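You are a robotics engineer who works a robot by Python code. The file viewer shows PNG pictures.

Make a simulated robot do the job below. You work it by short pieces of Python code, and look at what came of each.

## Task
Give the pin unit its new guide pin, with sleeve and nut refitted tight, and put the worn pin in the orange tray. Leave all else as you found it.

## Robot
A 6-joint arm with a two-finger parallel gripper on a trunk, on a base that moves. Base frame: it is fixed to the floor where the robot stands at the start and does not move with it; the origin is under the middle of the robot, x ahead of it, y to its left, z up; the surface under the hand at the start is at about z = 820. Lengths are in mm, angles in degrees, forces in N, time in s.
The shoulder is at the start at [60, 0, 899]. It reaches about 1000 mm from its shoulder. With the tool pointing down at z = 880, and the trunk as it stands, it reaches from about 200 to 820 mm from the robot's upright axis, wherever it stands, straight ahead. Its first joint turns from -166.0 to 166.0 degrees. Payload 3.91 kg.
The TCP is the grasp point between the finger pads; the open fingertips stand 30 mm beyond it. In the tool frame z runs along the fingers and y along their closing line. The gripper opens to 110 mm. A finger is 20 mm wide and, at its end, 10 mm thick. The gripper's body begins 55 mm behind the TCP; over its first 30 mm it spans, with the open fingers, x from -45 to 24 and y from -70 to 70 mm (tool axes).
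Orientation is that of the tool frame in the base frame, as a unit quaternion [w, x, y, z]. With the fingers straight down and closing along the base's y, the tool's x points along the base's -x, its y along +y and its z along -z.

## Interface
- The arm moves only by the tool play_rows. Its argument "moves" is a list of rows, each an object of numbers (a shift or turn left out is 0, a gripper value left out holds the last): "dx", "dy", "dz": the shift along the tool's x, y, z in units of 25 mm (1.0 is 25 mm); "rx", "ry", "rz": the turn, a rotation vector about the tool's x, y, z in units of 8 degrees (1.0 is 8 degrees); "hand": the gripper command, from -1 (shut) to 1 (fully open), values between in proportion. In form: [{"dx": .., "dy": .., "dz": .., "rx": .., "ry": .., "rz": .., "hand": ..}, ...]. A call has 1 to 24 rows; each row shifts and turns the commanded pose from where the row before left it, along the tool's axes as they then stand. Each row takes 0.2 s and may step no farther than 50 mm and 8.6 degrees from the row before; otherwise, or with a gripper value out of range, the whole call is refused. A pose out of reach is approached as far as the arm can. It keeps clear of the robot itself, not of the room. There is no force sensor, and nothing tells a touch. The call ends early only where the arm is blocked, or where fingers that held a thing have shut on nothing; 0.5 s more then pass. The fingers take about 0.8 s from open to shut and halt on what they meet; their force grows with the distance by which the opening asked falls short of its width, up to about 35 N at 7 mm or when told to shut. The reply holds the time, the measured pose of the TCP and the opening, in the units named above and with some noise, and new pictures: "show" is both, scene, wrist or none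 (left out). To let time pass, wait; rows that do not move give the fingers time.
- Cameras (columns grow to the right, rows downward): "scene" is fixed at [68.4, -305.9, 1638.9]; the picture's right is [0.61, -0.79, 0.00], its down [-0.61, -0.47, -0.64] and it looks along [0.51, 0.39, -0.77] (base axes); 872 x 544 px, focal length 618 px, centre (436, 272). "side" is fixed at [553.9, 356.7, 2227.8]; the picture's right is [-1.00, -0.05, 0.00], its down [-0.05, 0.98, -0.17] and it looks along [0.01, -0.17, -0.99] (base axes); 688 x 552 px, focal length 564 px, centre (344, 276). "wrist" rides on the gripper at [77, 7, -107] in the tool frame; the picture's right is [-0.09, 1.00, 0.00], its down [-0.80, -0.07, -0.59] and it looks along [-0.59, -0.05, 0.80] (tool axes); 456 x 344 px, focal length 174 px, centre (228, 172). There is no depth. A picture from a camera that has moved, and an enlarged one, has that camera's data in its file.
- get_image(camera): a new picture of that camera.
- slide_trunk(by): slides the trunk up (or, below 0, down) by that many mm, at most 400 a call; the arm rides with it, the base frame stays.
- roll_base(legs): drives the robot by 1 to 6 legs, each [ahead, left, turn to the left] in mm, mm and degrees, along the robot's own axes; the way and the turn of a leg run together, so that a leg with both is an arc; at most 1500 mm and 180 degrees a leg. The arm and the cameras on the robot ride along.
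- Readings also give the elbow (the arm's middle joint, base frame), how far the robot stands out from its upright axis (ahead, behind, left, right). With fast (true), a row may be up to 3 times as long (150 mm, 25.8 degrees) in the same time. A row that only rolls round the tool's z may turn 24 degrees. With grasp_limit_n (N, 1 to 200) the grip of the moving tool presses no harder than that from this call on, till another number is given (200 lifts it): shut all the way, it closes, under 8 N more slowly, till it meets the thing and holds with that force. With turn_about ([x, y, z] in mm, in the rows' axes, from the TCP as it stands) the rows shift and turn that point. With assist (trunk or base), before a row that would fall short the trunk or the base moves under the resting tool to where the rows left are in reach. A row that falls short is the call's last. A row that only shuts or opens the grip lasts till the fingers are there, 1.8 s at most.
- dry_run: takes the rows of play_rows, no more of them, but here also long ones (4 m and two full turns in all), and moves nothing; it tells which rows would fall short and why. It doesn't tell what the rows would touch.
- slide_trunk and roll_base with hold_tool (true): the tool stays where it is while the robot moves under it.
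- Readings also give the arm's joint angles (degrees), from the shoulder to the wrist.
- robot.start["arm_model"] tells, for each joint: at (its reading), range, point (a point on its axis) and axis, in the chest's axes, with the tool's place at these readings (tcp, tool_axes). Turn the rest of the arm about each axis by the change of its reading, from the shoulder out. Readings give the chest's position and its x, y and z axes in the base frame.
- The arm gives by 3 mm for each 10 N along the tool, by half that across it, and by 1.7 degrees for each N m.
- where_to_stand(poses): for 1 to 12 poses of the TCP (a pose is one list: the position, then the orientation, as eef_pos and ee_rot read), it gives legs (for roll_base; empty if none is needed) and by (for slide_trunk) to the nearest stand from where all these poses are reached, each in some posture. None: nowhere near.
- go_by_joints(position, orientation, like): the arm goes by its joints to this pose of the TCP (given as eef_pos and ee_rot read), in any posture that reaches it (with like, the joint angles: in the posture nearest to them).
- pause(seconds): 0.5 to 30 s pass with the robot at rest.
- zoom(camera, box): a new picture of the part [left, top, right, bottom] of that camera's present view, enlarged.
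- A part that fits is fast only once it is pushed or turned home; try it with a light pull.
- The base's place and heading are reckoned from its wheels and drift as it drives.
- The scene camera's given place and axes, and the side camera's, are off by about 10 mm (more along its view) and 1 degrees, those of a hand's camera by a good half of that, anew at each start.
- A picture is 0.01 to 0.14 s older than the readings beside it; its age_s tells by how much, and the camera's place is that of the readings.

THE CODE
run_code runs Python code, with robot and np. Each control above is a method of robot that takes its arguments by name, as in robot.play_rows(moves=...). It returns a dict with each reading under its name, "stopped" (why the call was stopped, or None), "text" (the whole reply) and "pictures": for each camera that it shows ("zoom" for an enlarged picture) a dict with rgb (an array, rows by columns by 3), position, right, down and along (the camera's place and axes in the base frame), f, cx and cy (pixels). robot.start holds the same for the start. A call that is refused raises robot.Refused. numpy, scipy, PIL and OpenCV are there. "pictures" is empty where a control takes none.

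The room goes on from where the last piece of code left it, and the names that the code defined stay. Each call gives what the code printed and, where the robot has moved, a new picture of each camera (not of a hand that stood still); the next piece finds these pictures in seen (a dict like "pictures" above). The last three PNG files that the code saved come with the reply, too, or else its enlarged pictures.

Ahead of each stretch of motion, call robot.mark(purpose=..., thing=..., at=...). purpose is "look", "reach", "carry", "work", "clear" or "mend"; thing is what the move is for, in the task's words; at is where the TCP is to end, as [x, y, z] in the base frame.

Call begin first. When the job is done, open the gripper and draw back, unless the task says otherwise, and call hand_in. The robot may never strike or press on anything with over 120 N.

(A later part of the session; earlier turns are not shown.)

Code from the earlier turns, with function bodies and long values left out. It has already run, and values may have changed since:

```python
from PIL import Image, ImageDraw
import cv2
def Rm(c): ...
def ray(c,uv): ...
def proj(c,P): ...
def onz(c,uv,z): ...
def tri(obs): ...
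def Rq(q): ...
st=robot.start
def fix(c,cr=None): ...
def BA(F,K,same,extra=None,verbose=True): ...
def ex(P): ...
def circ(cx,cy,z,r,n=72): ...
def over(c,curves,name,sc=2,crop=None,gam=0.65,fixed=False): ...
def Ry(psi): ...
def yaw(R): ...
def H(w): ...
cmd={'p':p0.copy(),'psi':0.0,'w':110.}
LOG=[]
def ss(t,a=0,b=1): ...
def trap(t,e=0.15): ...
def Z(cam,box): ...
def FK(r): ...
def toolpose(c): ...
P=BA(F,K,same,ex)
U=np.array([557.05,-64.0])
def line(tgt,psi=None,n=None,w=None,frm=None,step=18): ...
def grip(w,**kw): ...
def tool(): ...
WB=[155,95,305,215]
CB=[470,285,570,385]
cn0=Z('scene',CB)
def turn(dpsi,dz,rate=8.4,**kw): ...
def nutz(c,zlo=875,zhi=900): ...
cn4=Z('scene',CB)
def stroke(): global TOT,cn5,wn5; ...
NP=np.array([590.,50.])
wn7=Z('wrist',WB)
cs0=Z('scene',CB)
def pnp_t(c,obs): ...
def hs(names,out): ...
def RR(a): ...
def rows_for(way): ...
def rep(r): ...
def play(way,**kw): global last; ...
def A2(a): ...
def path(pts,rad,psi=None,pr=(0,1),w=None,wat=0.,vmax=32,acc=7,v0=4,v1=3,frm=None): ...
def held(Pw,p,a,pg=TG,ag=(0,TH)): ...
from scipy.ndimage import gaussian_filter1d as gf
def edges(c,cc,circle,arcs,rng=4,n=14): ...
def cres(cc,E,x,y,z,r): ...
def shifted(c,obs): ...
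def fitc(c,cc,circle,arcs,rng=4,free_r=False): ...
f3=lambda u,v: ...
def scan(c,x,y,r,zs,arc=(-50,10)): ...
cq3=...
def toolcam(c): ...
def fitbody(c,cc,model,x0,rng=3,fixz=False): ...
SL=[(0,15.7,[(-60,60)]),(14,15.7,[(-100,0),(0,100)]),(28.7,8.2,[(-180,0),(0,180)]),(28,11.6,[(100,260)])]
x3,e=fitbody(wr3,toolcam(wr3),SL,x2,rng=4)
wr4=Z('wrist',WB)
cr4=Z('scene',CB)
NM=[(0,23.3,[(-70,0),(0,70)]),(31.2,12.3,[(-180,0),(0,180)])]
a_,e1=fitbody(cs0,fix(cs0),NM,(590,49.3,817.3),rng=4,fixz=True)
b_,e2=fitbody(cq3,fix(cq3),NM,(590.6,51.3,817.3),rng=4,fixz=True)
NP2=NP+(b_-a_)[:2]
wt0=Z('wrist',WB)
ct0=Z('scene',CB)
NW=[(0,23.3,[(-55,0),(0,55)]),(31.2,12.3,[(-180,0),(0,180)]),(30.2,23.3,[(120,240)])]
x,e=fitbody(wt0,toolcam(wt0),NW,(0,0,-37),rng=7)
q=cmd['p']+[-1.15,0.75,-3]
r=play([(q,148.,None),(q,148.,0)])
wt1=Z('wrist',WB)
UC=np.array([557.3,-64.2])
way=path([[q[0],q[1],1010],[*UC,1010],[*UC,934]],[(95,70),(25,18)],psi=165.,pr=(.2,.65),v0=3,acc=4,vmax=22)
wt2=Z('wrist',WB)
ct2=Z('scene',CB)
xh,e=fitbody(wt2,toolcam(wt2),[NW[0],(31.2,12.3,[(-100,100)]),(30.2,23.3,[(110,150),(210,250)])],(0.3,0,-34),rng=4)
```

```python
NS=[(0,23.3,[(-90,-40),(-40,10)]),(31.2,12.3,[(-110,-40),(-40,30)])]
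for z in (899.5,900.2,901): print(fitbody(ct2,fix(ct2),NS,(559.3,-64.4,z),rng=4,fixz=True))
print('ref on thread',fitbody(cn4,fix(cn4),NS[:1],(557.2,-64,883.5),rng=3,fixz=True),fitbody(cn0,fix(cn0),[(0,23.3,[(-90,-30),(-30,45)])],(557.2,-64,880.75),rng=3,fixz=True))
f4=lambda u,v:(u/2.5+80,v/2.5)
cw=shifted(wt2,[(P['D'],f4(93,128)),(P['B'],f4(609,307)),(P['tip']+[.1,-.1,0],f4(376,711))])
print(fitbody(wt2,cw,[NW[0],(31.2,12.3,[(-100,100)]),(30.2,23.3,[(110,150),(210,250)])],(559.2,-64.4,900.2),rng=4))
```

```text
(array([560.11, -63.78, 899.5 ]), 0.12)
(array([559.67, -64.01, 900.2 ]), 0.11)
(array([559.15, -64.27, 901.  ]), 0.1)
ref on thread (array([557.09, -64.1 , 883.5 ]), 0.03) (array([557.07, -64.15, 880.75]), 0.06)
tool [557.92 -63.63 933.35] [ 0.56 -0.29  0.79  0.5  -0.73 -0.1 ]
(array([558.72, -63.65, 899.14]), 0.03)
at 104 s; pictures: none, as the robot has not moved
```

```python
UC=np.array([555.3,-64.5])
play([(np.array([555.8,-64.4,933]),165.,None)]+[(np.array([*UC,z]),165.,None) for z in (931.5,929,926,923,920.5,918.5,917.2)]);tool()
wt3=Z('wrist',WB);ct3=Z('scene',CB);print(nutz(ct3),FK(last)[0]-FK(LOG[-2][1])[0])
```

```text
t 105.3 pos [554.8, -65.6, 918.9] cmd [555.3 -64.5 917.2] 165.0 rot err [ 0.1  -0.13 -0.17] w 46.9 j [0.1, 30.2, 0.0, 80.1, 0.1, 69.6, -164.9] 
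  tool [555.8  -63.36 918.97] d [0.5  1.14 1.77] yaw 164.81 tilt [-0.01  0.11]
885.25 [ -2.05  -0.63 -14.73]
at 105 s; pictures: scene, wrist, side, 196_zoom.png, 197_zoom.png
```

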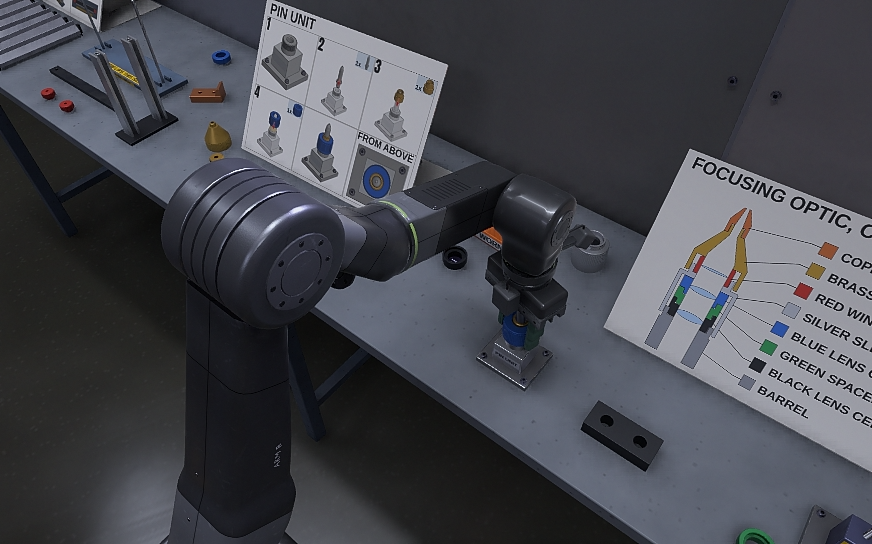

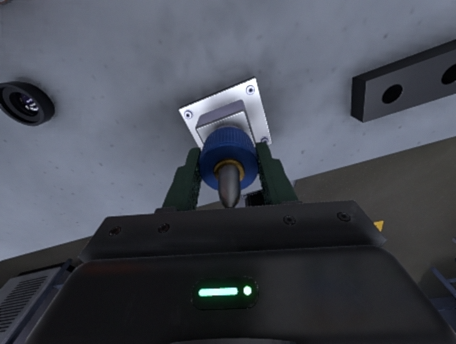

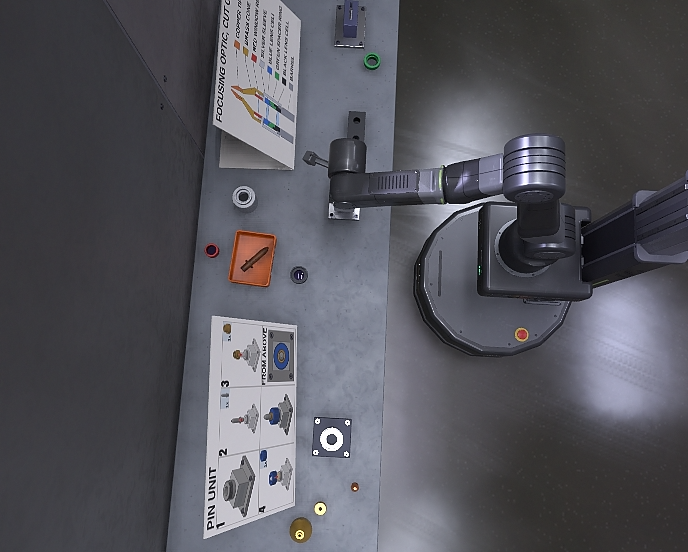

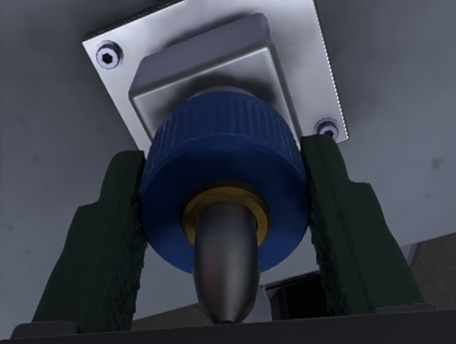

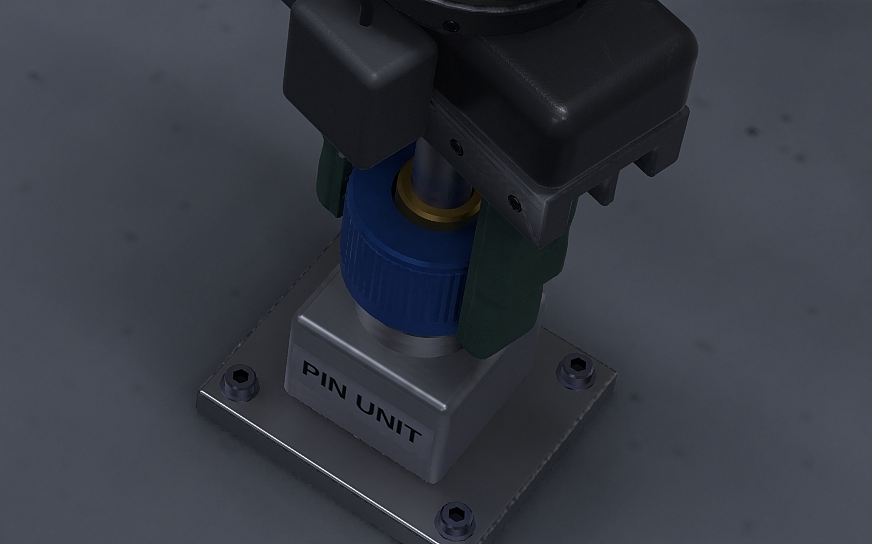

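```python
robot.mark(purpose='work',thing='nut',at=[557,-64.2,914.5])
C=np.array([556.9,-64.3])
def ecc(a): return -0.9*np.array([np.cos(np.radians(a)),np.sin(np.radians(a))])
def first(n):
    c0=cmd['p'][:2]+ecc(165);z=cmd['p'][2]
    return [(np.r_[c0+(C-c0)*min(1,2*i/n)-ecc(165-330*i/n),z-1.3*i/n],165-330*i/n,None) for i in range(1,n+1)]
try: play(first(24))
except robot.Refused as e:
    print(e);play(first(40))
tool();wt4=Z('wrist',WB);ct4=Z('scene',CB);print(nutz(ct4))
```

```text
t 110.6 pos [554.4, -65.1, 917.7] cmd [556.03 -64.53 915.9 ] -165.0 rot err [ 0.01 -0.11  0.4 ] w 46.9 j [0.1, 30.3, 0.0, 80.2, 0.1, 69.5, 164.5] 
  tool [555.26 -65.34 917.37] d [-0.77 -0.81  1.47] yaw -164.61 tilt [-0.08  0.13]
883.85
at 111 s; pictures: scene, wrist, side, 201_zoom.png, 202_zoom.png
```

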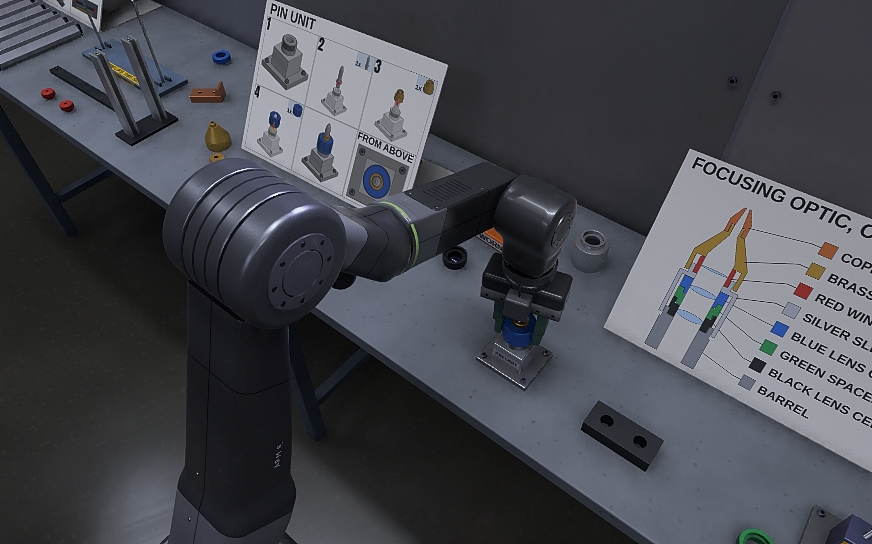

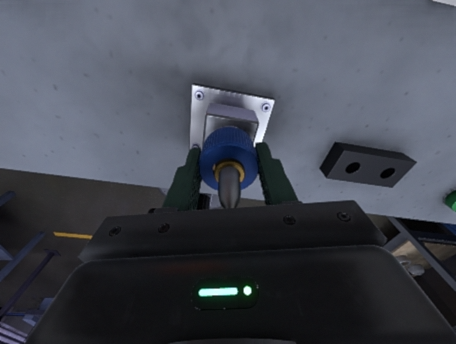

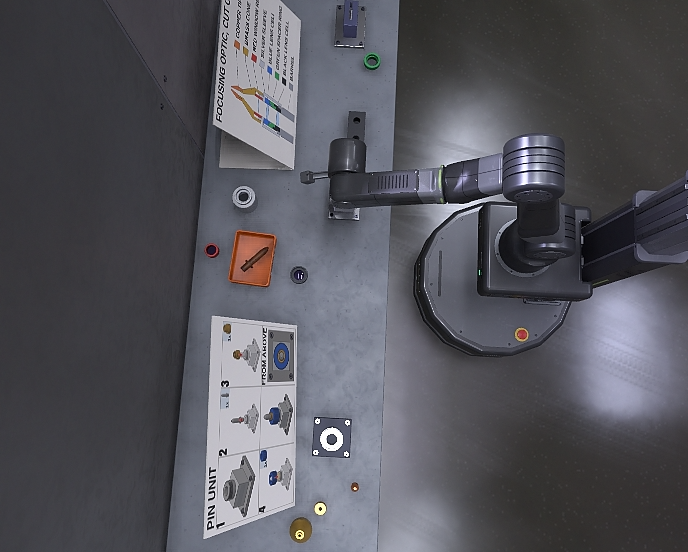

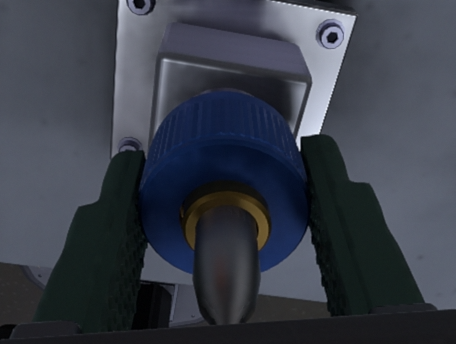

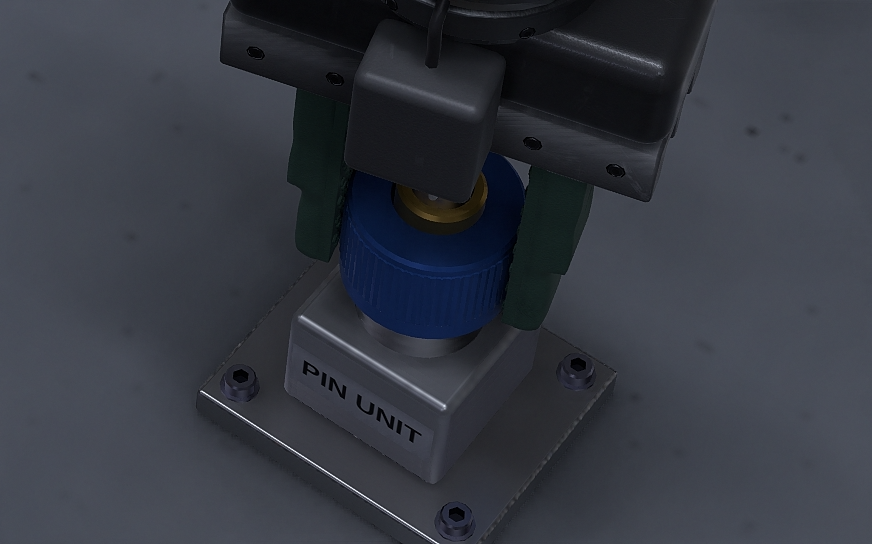

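```python
C=np.array([557.0,-64.15])
def back(psi,z):
    p=cmd['p'].copy();a=cmd['psi'];n=int(np.ceil(abs(psi-a)/22));q=np.array([*C,z])
    play([(p+(q-p)*i/n,a+(psi-a)*i/n,None) for i in range(1,n+1)])
zn=883.85
for k in range(2):
    grip(64);back(165.,zn+33);grip(0)
    turn(-330,-1.6,rate=15);tool()
    ct5=Z('scene',CB);z2=nutz(ct5);print('nut',z2)
    ok=abs(zn-z2-1.38)<.3;zn=z2
    if not ok: break
wt5=Z('wrist',WB)
```

```text
t 111.3 pos [554.3, -66.4, 915.0] cmd [556.03 -64.53 915.9 ] -165.0 rot err [ 0.21  0.14 -0.07] w 63.6 j [0.2, 30.5, 0.0, 80.3, 0.2, 69.3, 164.9] 
t 114.9 pos [556.3, -64.8, 916.0] cmd [557.   -64.15 916.85] 165.0 rot err [-0.1   0.13 -0.17] w 63.6 j [-0.1, 30.6, 0.0, 80.1, -0.2, 69.4, -164.7] 
t 116.0 pos [556.4, -64.7, 915.6] cmd [557.   -64.15 916.85] 165.0 rot err [ 0.    0.   -0.06] w 46.3 j [0.0, 30.5, 0.0, 80.2, 0.0, 69.1, -165.1] 
t 121.0 pos [556.3, -65.0, 913.7] cmd [557.   -64.15 915.25] -165.0 rot err [ 0.34  0.04 -0.18] w 46.0 j [0.1, 30.7, 0.0, 80.2, 0.2, 69.0, 165.0] 
  tool [557.81 -63.33 914.65] d [ 0.81  0.82 -0.6 ] yaw -165.18 tilt [0.02 0.11]
nut 882.5
t 121.8 pos [556.5, -66.0, 913.8] cmd [557.   -64.15 915.25] -165.0 rot err [ 0.23  0.03 -0.3 ] w 64.3 j [0.2, 30.7, 0.0, 80.2, 0.2, 69.0, 165.0] 
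t 125.2 pos [556.9, -66.0, 913.5] cmd [557.   -64.15 915.5 ] 165.0 rot err [-0.08  0.24 -0.06] w 64.3 j [0.0, 30.8, 0.0, 80.0, -0.2, 69.3, -165.0] 
t 126.5 pos [556.1, -65.8, 913.6] cmd [557.   -64.15 915.5 ] 165.0 rot err [ 0.13  0.1  -0.06] w 46.4 j [0.1, 30.8, 0.0, 80.2, 0.1, 69.1, -165.1] 
t 131.3 pos [556.2, -65.7, 912.2] cmd [557.   -64.15 913.9 ] -165.0 rot err [-0.01  0.11 -0.05] w 46.4 j [0.0, 30.9, 0.0, 80.3, 0.0, 68.9, 165.0] 
  tool [557.94 -64.68 912.19] d [ 0.94 -0.53 -1.71] yaw -164.98 tilt [-0.15  0.  ]
nut 881.1
at 131 s; pictures: scene, wrist, side, 209_zoom.png, 215_zoom.png, 216_zoom.png
```

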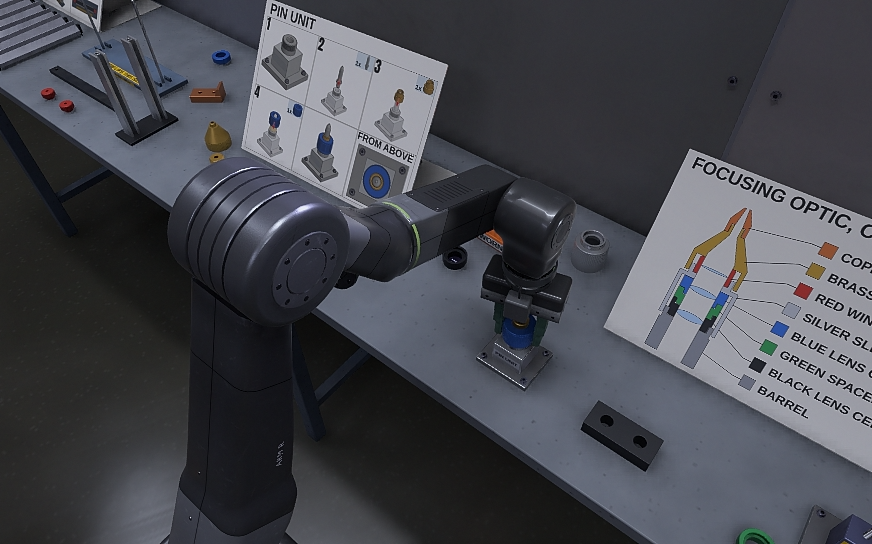

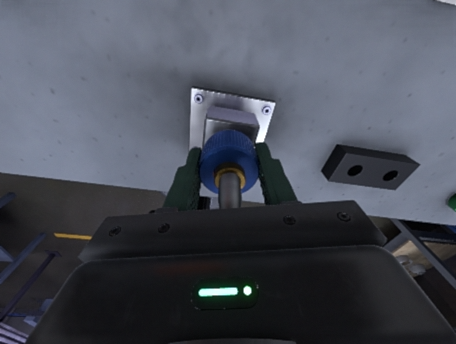

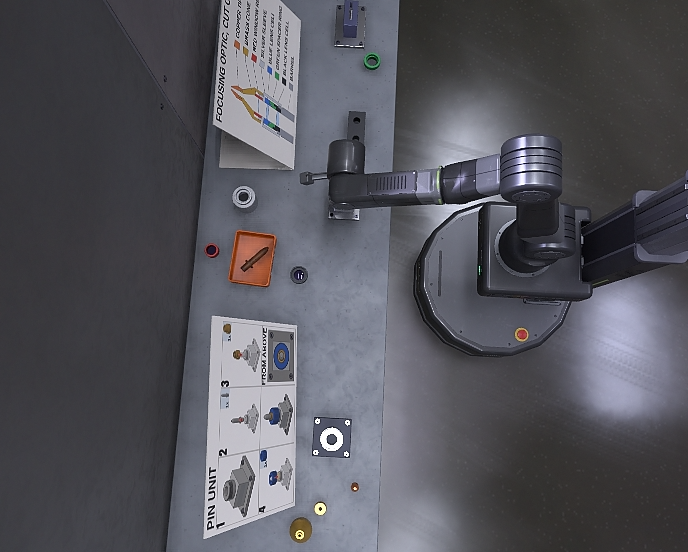

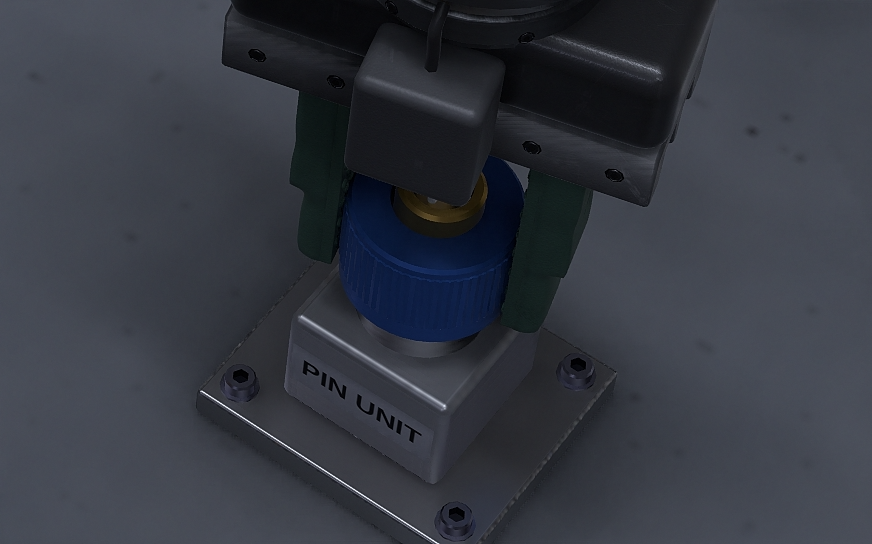

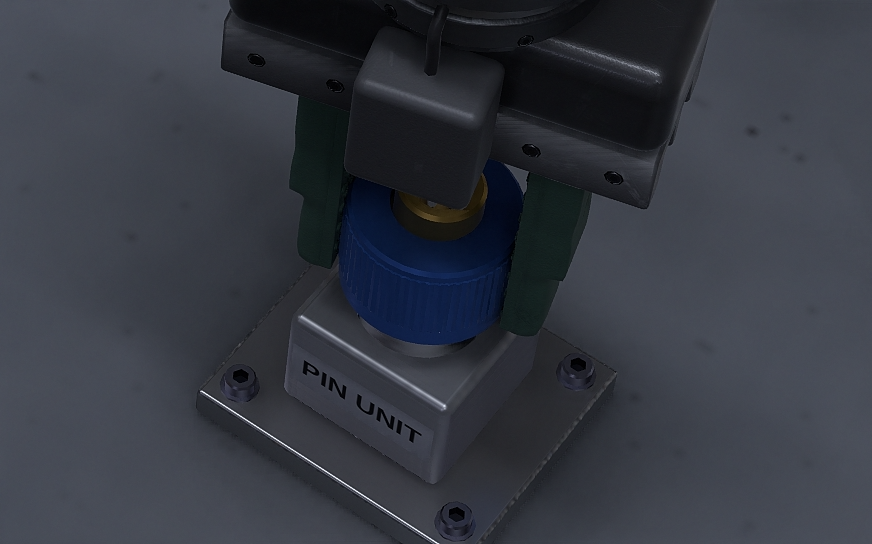

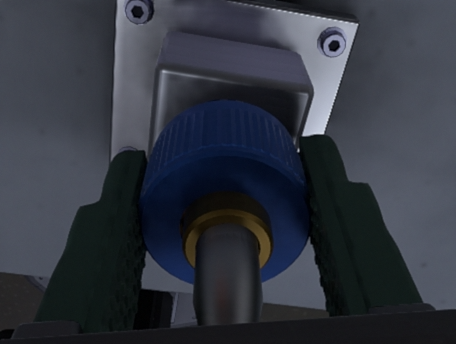

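```python
def lag(): 
    j=last['joint angles'];return round(yaw(FK(last)[1])-cmd['psi'],2)
KB=[195,120,265,172]
def knurl():
    c=Z('wrist',KB);cc=toolcam(c);t=np.radians(np.arange(135,216,.1));zs=np.arange(-26,-9,.25)
    T,ZZ=np.meshgrid(t,zs);uv=(proj(cc,np.stack([23.3*np.cos(T),23.3*np.sin(T),ZZ],-1))-.5).astype(np.float32)
    return cv2.remap(c['rgb'],uv[...,0],uv[...,1],cv2.INTER_CUBIC)
grip(64);back(0.,914.6);grip(0)
KS=[knurl()]
turn(-80,-.4,rate=10);print('lag',lag());KS.append(knurl())
for k in range(4):
    turn(-8,-.03,rate=4);print('lag',lag());KS.append(knurl())
    if lag()>1.2: break
im=np.vstack(KS).astype(float);Image.fromarray(np.clip(im*2.2,0,255).astype(np.uint8)).save('a.png')
ct6=Z('scene',CB);over(ct6,[],'b.png',1);over(Z('wrist',WB),[],'c.png',1.5)
```

```text
t 132.1 pos [555.3, -64.9, 911.7] cmd [557.   -64.15 913.9 ] -165.0 rot err [ 0.08  0.24 -0.07] w 63.8 j [0.0, 30.9, 0.0, 80.4, 0.0, 68.9, 165.1] 
t 134.1 pos [557.4, -63.8, 913.3] cmd [557.   -64.15 914.6 ] 0.0 rot err [-0.11  0.23  0.11] w 63.8 j [0.0, 30.9, 0.0, 80.1, 0.0, 69.2, -0.1] 
t 135.7 pos [557.0, -64.1, 913.2] cmd [557.   -64.15 914.6 ] 0.0 rot err [-0.11  0.34  0.11] w 46.7 j [0.0, 30.9, 0.0, 80.1, 0.0, 69.2, -0.2] 
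t 137.6 pos [555.6, -65.4, 912.0] cmd [557.   -64.15 914.2 ] -80.0 rot err [ 0.16  0.01 -0.02] w 46.7 j [0.1, 30.8, 0.0, 80.3, 0.2, 68.9, 79.8] 
lag 0.02
t 138.3 pos [555.5, -65.4, 912.0] cmd [557.   -64.15 914.17] -88.0 rot err [ 0.24 -0.08 -0.06] w 46.7 j [0.1, 30.8, 0.0, 80.3, 0.2, 68.9, 87.9] 
lag -0.07
t 139.0 pos [555.5, -65.4, 912.0] cmd [557.   -64.15 914.14] -96.0 rot err [0.25 0.07 0.41] w 46.7 j [0.2, 30.9, 0.0, 80.2, 0.3, 68.9, 95.4] 
lag 0.3
t 139.7 pos [555.4, -65.4, 911.9] cmd [557.   -64.15 914.11] -104.0 rot err [0.09 0.07 0.19] w 46.7 j [0.2, 30.8, 0.0, 80.3, 0.3, 68.9, 103.4] 
lag 0.3
t 140.4 pos [555.4, -65.4, 911.9] cmd [557.   -64.15 914.08] -112.0 rot err [0.19 0.13 0.81] w 46.7 j [0.2, 30.8, 0.0, 80.3, 0.3, 68.8, 110.9] 
lag 0.8
at 140 s; pictures: scene, wrist, side, a.png, b.png, c.png
```

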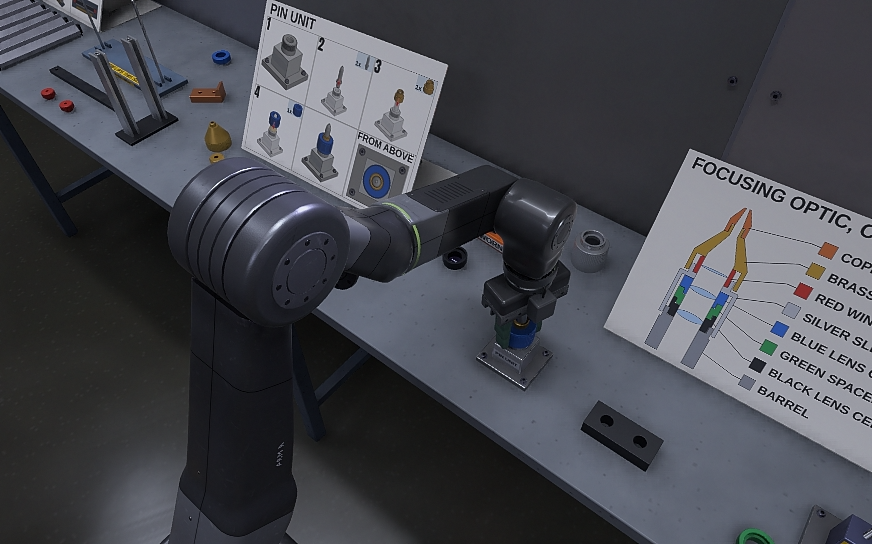

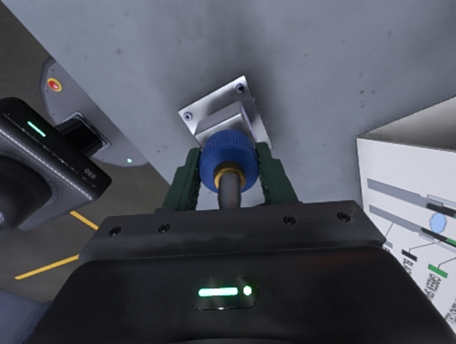

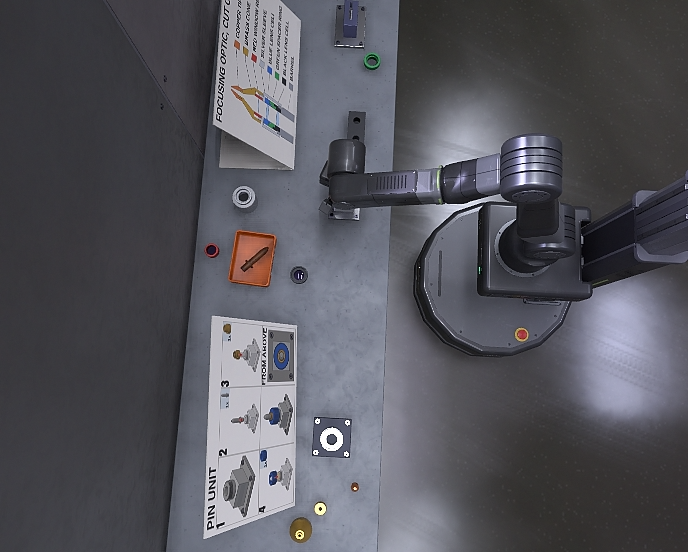

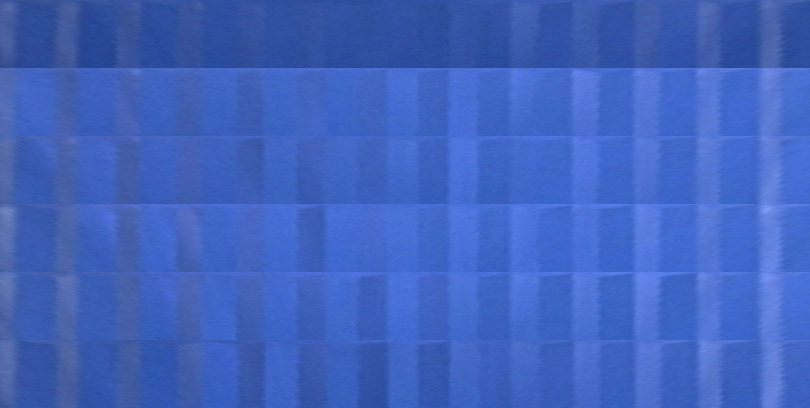

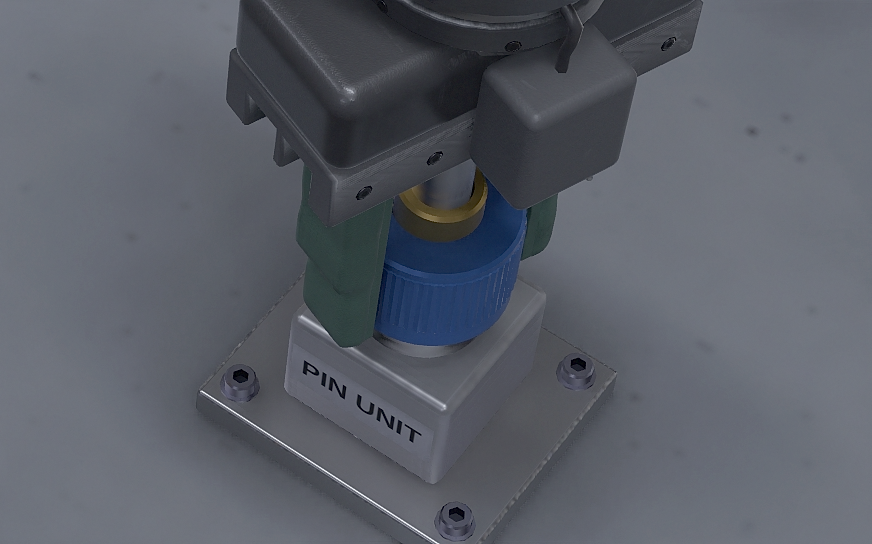

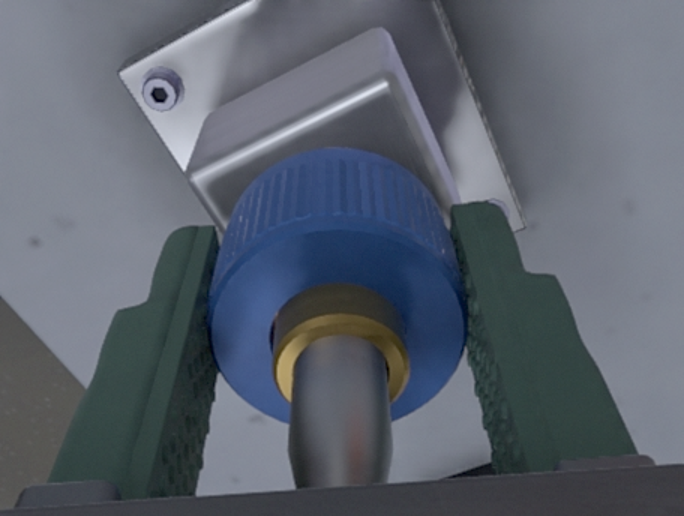

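```python
def slip(a,b):
    f=lambda k:np.abs(gf(k[8:-8].astype(float).mean((0,2)),2,order=1))
    a,b=f(a),f(b);sh=np.arange(-28,29)
    return float(sh[np.argmax([np.dot(a[40:-40],np.roll(b,-s)[40:-40]) for s in sh])]/10)
for k in range(4):
    turn(-5,-.02,rate=2.5);KS.append(knurl());s_=slip(KS[-2],KS[-1]);print('lag',lag(),'slip',s_)
    if lag()>1.6 or abs(s_)>.8: break
im=np.vstack(KS[4:]).astype(float);Image.fromarray(np.clip(im*2.2,0,255).astype(np.uint8)).save('a.png')
```

```text
t 141.1 pos [555.4, -65.1, 911.9] cmd [557.   -64.15 914.06] -117.0 rot err [ 0.22 -0.14  0.6 ] w 46.7 j [0.1, 30.8, 0.0, 80.4, 0.2, 68.7, 116.3] 
lag 0.52 slip 2.1
at 141 s; pictures: scene, wrist, side, a.png
```

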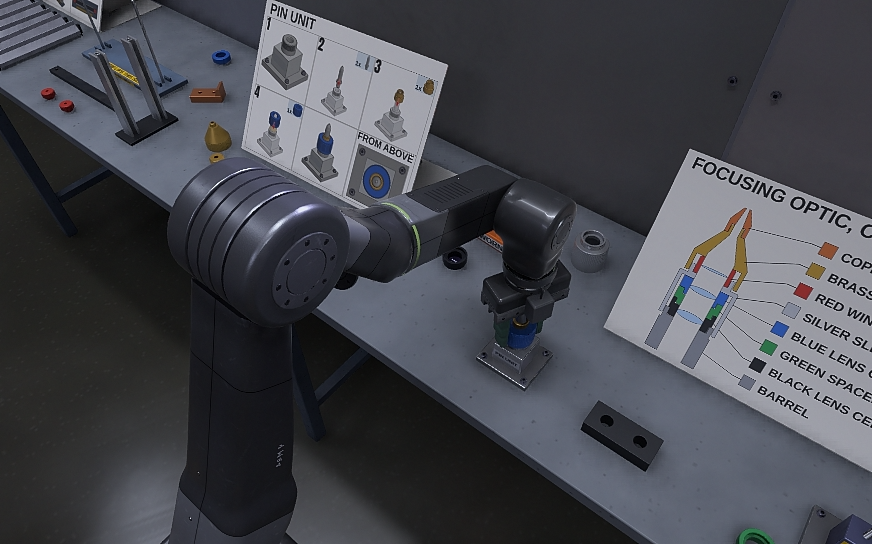

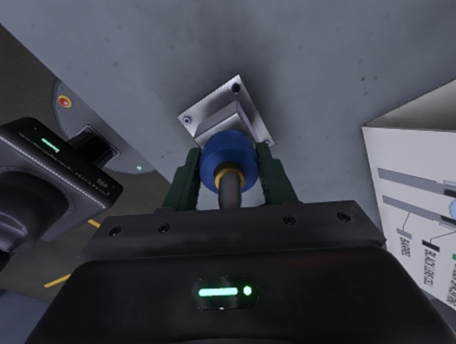

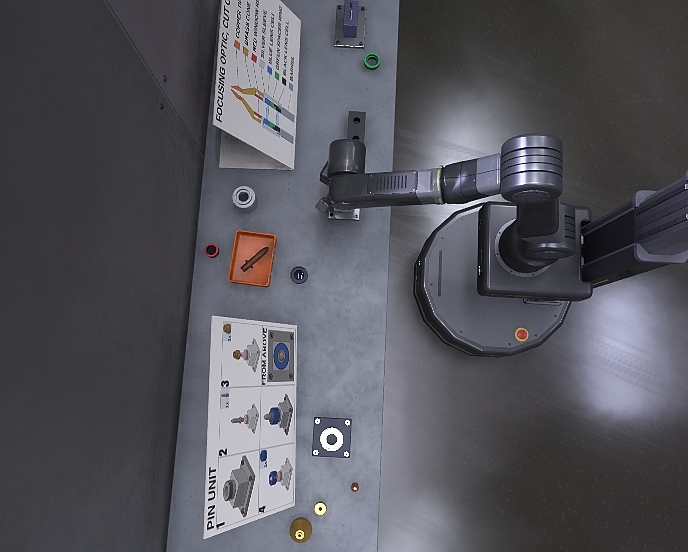

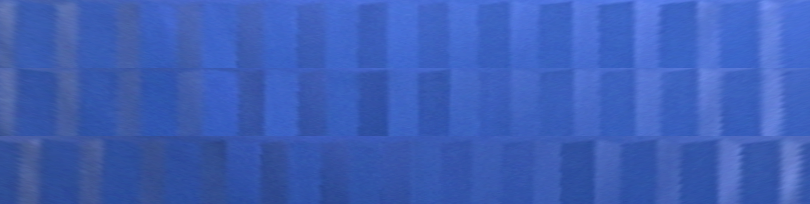

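```python
def kscene():
    c=Z('scene',[492,315,547,355]);cc=fix(c);t=np.radians(np.arange(195,266,.1));zs=np.arange(904,878,-.25)
    T,ZZ=np.meshgrid(t,zs);uv=(proj(cc,np.stack([U[0]+23.3*np.cos(T),U[1]+23.3*np.sin(T),ZZ],-1))-.5).astype(np.float32)
    return cv2.remap(c['rgb'],uv[...,0],uv[...,1],cv2.INTER_CUBIC)
S_=[kscene()];print(nutz(Z('scene',CB)))
turn(-10,0,rate=3.4);KS.append(knurl());S_.append(kscene());print('lag',lag(),'slip in hand',slip(KS[-2],KS[-1]),'nut turned',slip(S_[0],S_[1]),nutz(Z('scene',CB)))
play(line(cmd['p']+[0,0,2.5],n=2));S_.append(kscene());print(nutz(Z('scene',CB)))
Image.fromarray(np.clip(np.vstack(S_)*2.5,0,255).astype(np.uint8)).save('a.png')
Image.fromarray(np.clip(np.vstack(KS[-3:])*2.2,0,255).astype(np.uint8)).save('b.png')
```

```text
880.65
t 142.0 pos [555.5, -66.5, 910.1] cmd [557.   -64.15 914.06] -127.0 rot err [ 0.1  -0.21  1.16] w 46.4 j [0.1, 30.7, 0.0, 80.5, 0.1, 68.6, 125.7] 
lag 1.16 slip in hand 2.8 nut turned -1.8 880.65
t 142.6 pos [555.5, -66.4, 910.1] cmd [557.   -64.15 916.56] -127.0 rot err [ 0.15 -0.05  0.64] w 46.3 j [0.1, 30.7, 0.0, 80.5, 0.1, 68.7, 126.1] 
880.65
at 143 s; pictures: scene, wrist, side, a.png, b.png
```

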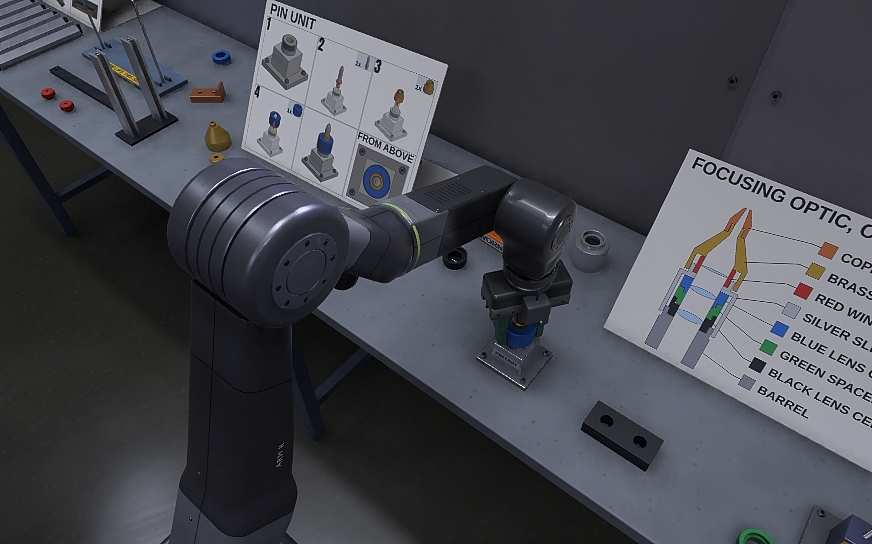

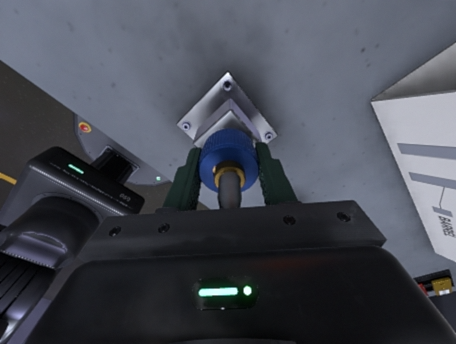

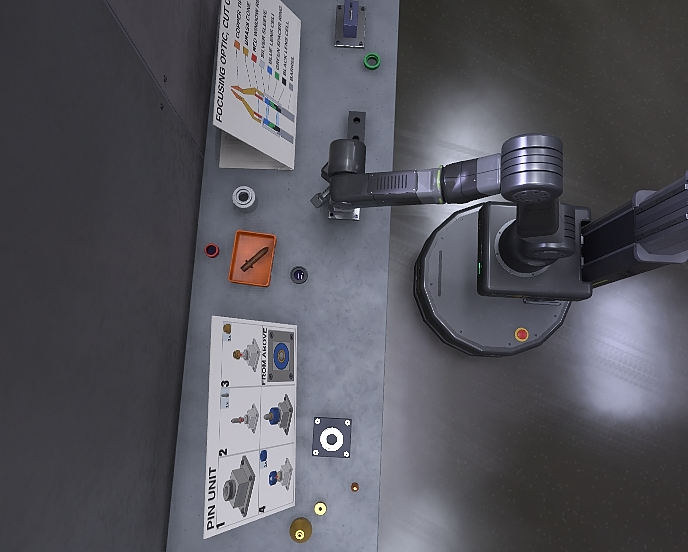

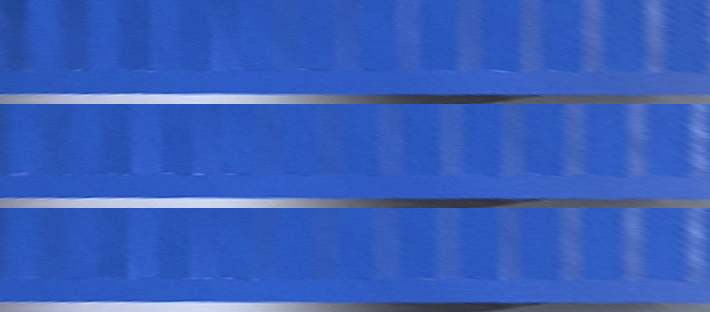

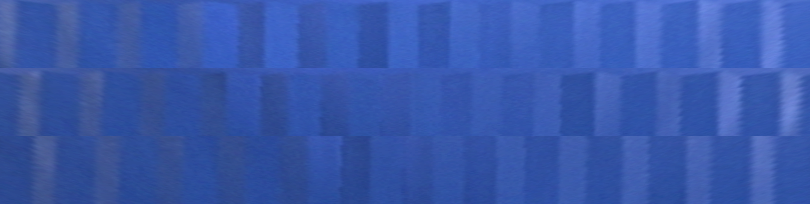

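```python
robot.mark(purpose='clear',thing='nut',at=[515,-64,1050])
grip(80)
play(path([[*C,1040],[515,-64,1050]],[(45,30)],w=110,wat=.3))
cE=Z('scene',CB);sE=Z('side',[190,160,330,300]);cE2=Z('scene',[430,180,690,480])
print(nutz(cE))
over(cE,[circ(*U,880.75,23.3),circ(*U,920,11.6),circ(*U,954.5,2)],'a.png',2.2,(250,70,600,440))
g=robot.get_image(camera='side')['pictures']['side']['rgb']
Image.fromarray(np.clip(np.abs(g.astype(int)-st['pictures']['side']['rgb'])*3,0,255).astype(np.uint8)).save('b.png');over(sE,[],'c.png',1,gam=1)
```

```text
t 143.6 pos [557.4, -64.4, 914.2] cmd [557.   -64.15 916.56] -127.0 rot err [0.1  0.05 0.23] w 80.1 j [0.1, 30.7, 0.0, 80.1, 0.1, 69.2, 126.7] 
t 146.0 pos [515.3, -64.1, 1047.2] cmd [ 515.  -64. 1050.] -127.0 rot err [0.1  0.05 0.23] w 110.2 j [0.0, 19.5, 0.0, 73.4, 0.1, 87.1, 126.8] 
880.65
at 146 s; pictures: scene, wrist, side, a.png, b.png, c.png
```

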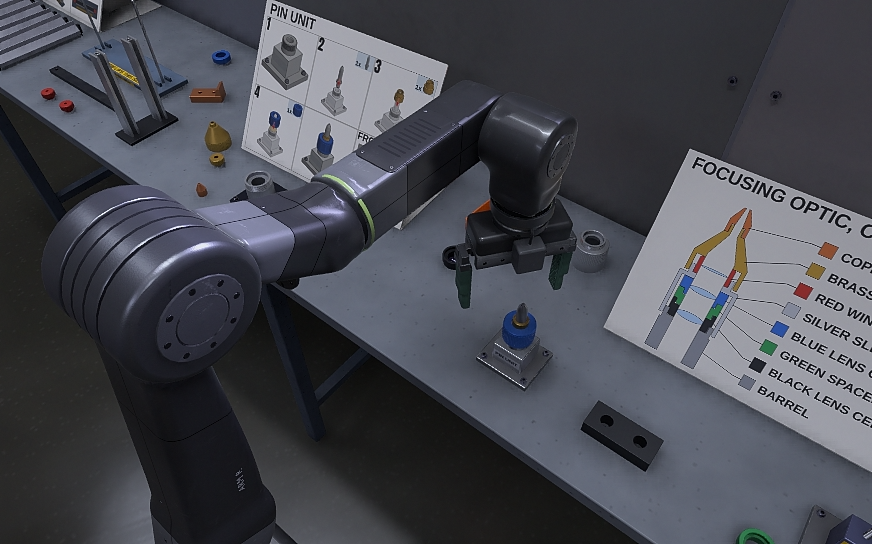

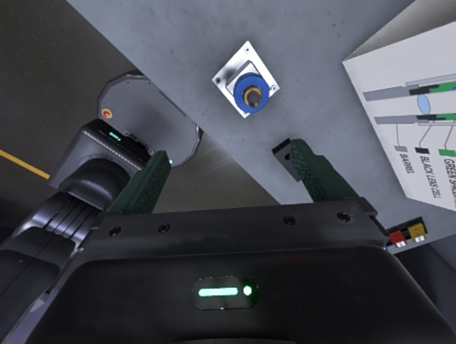

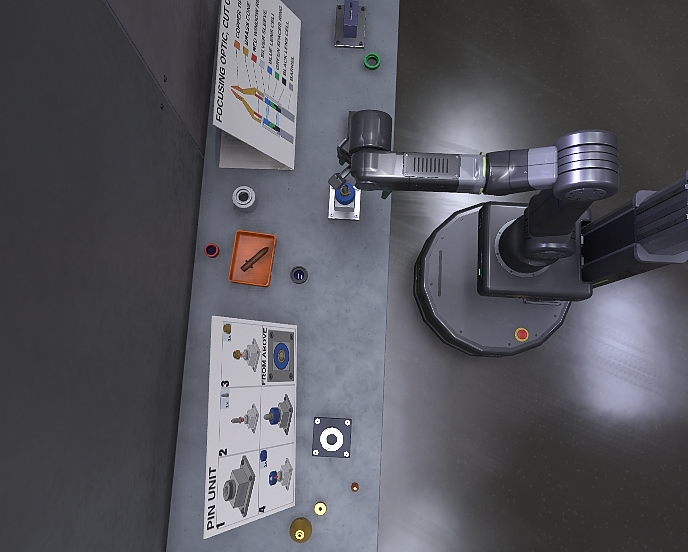

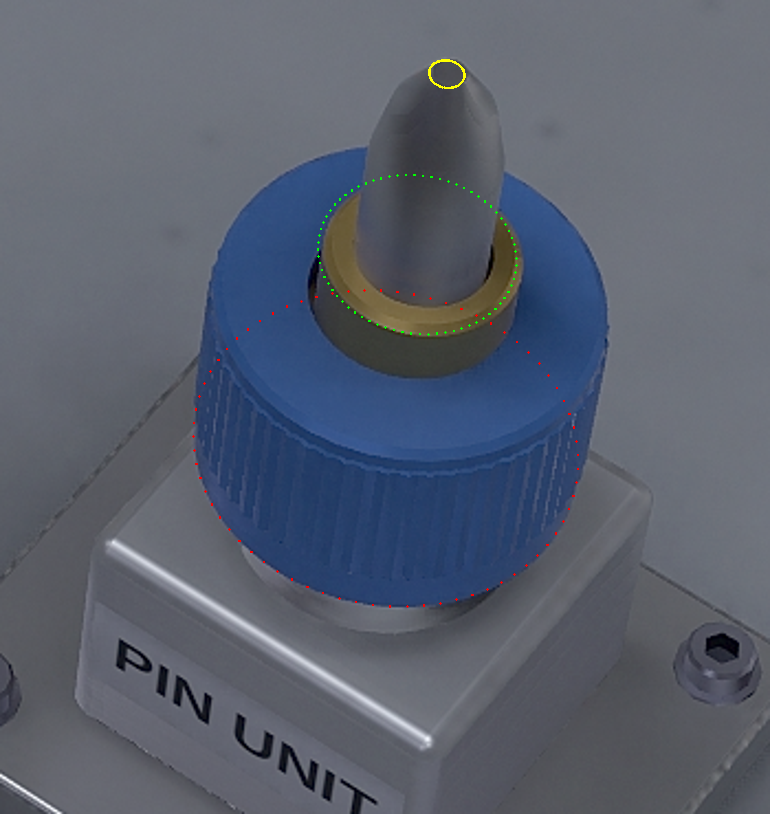

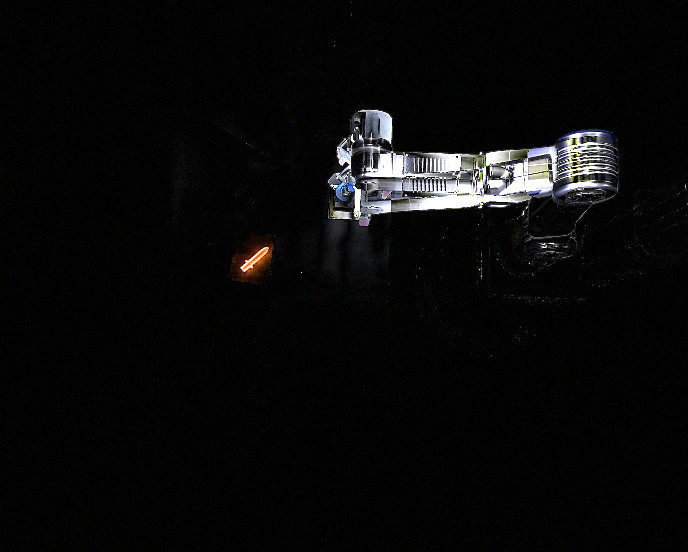

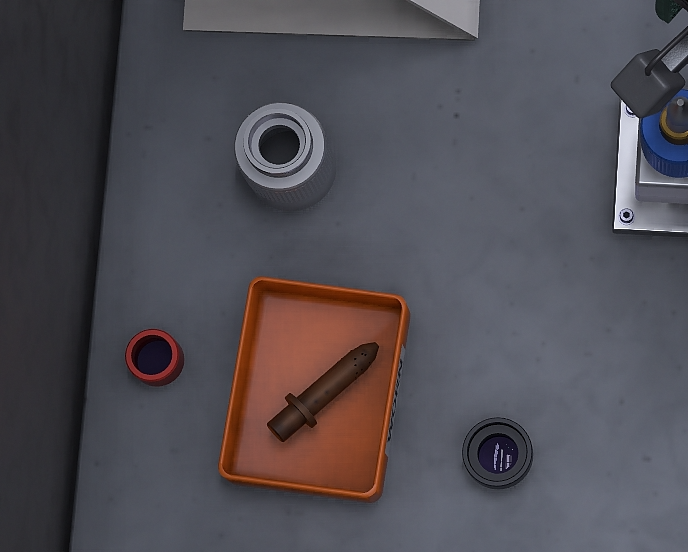

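Request:
hand_in()

```text
Handed in.
```

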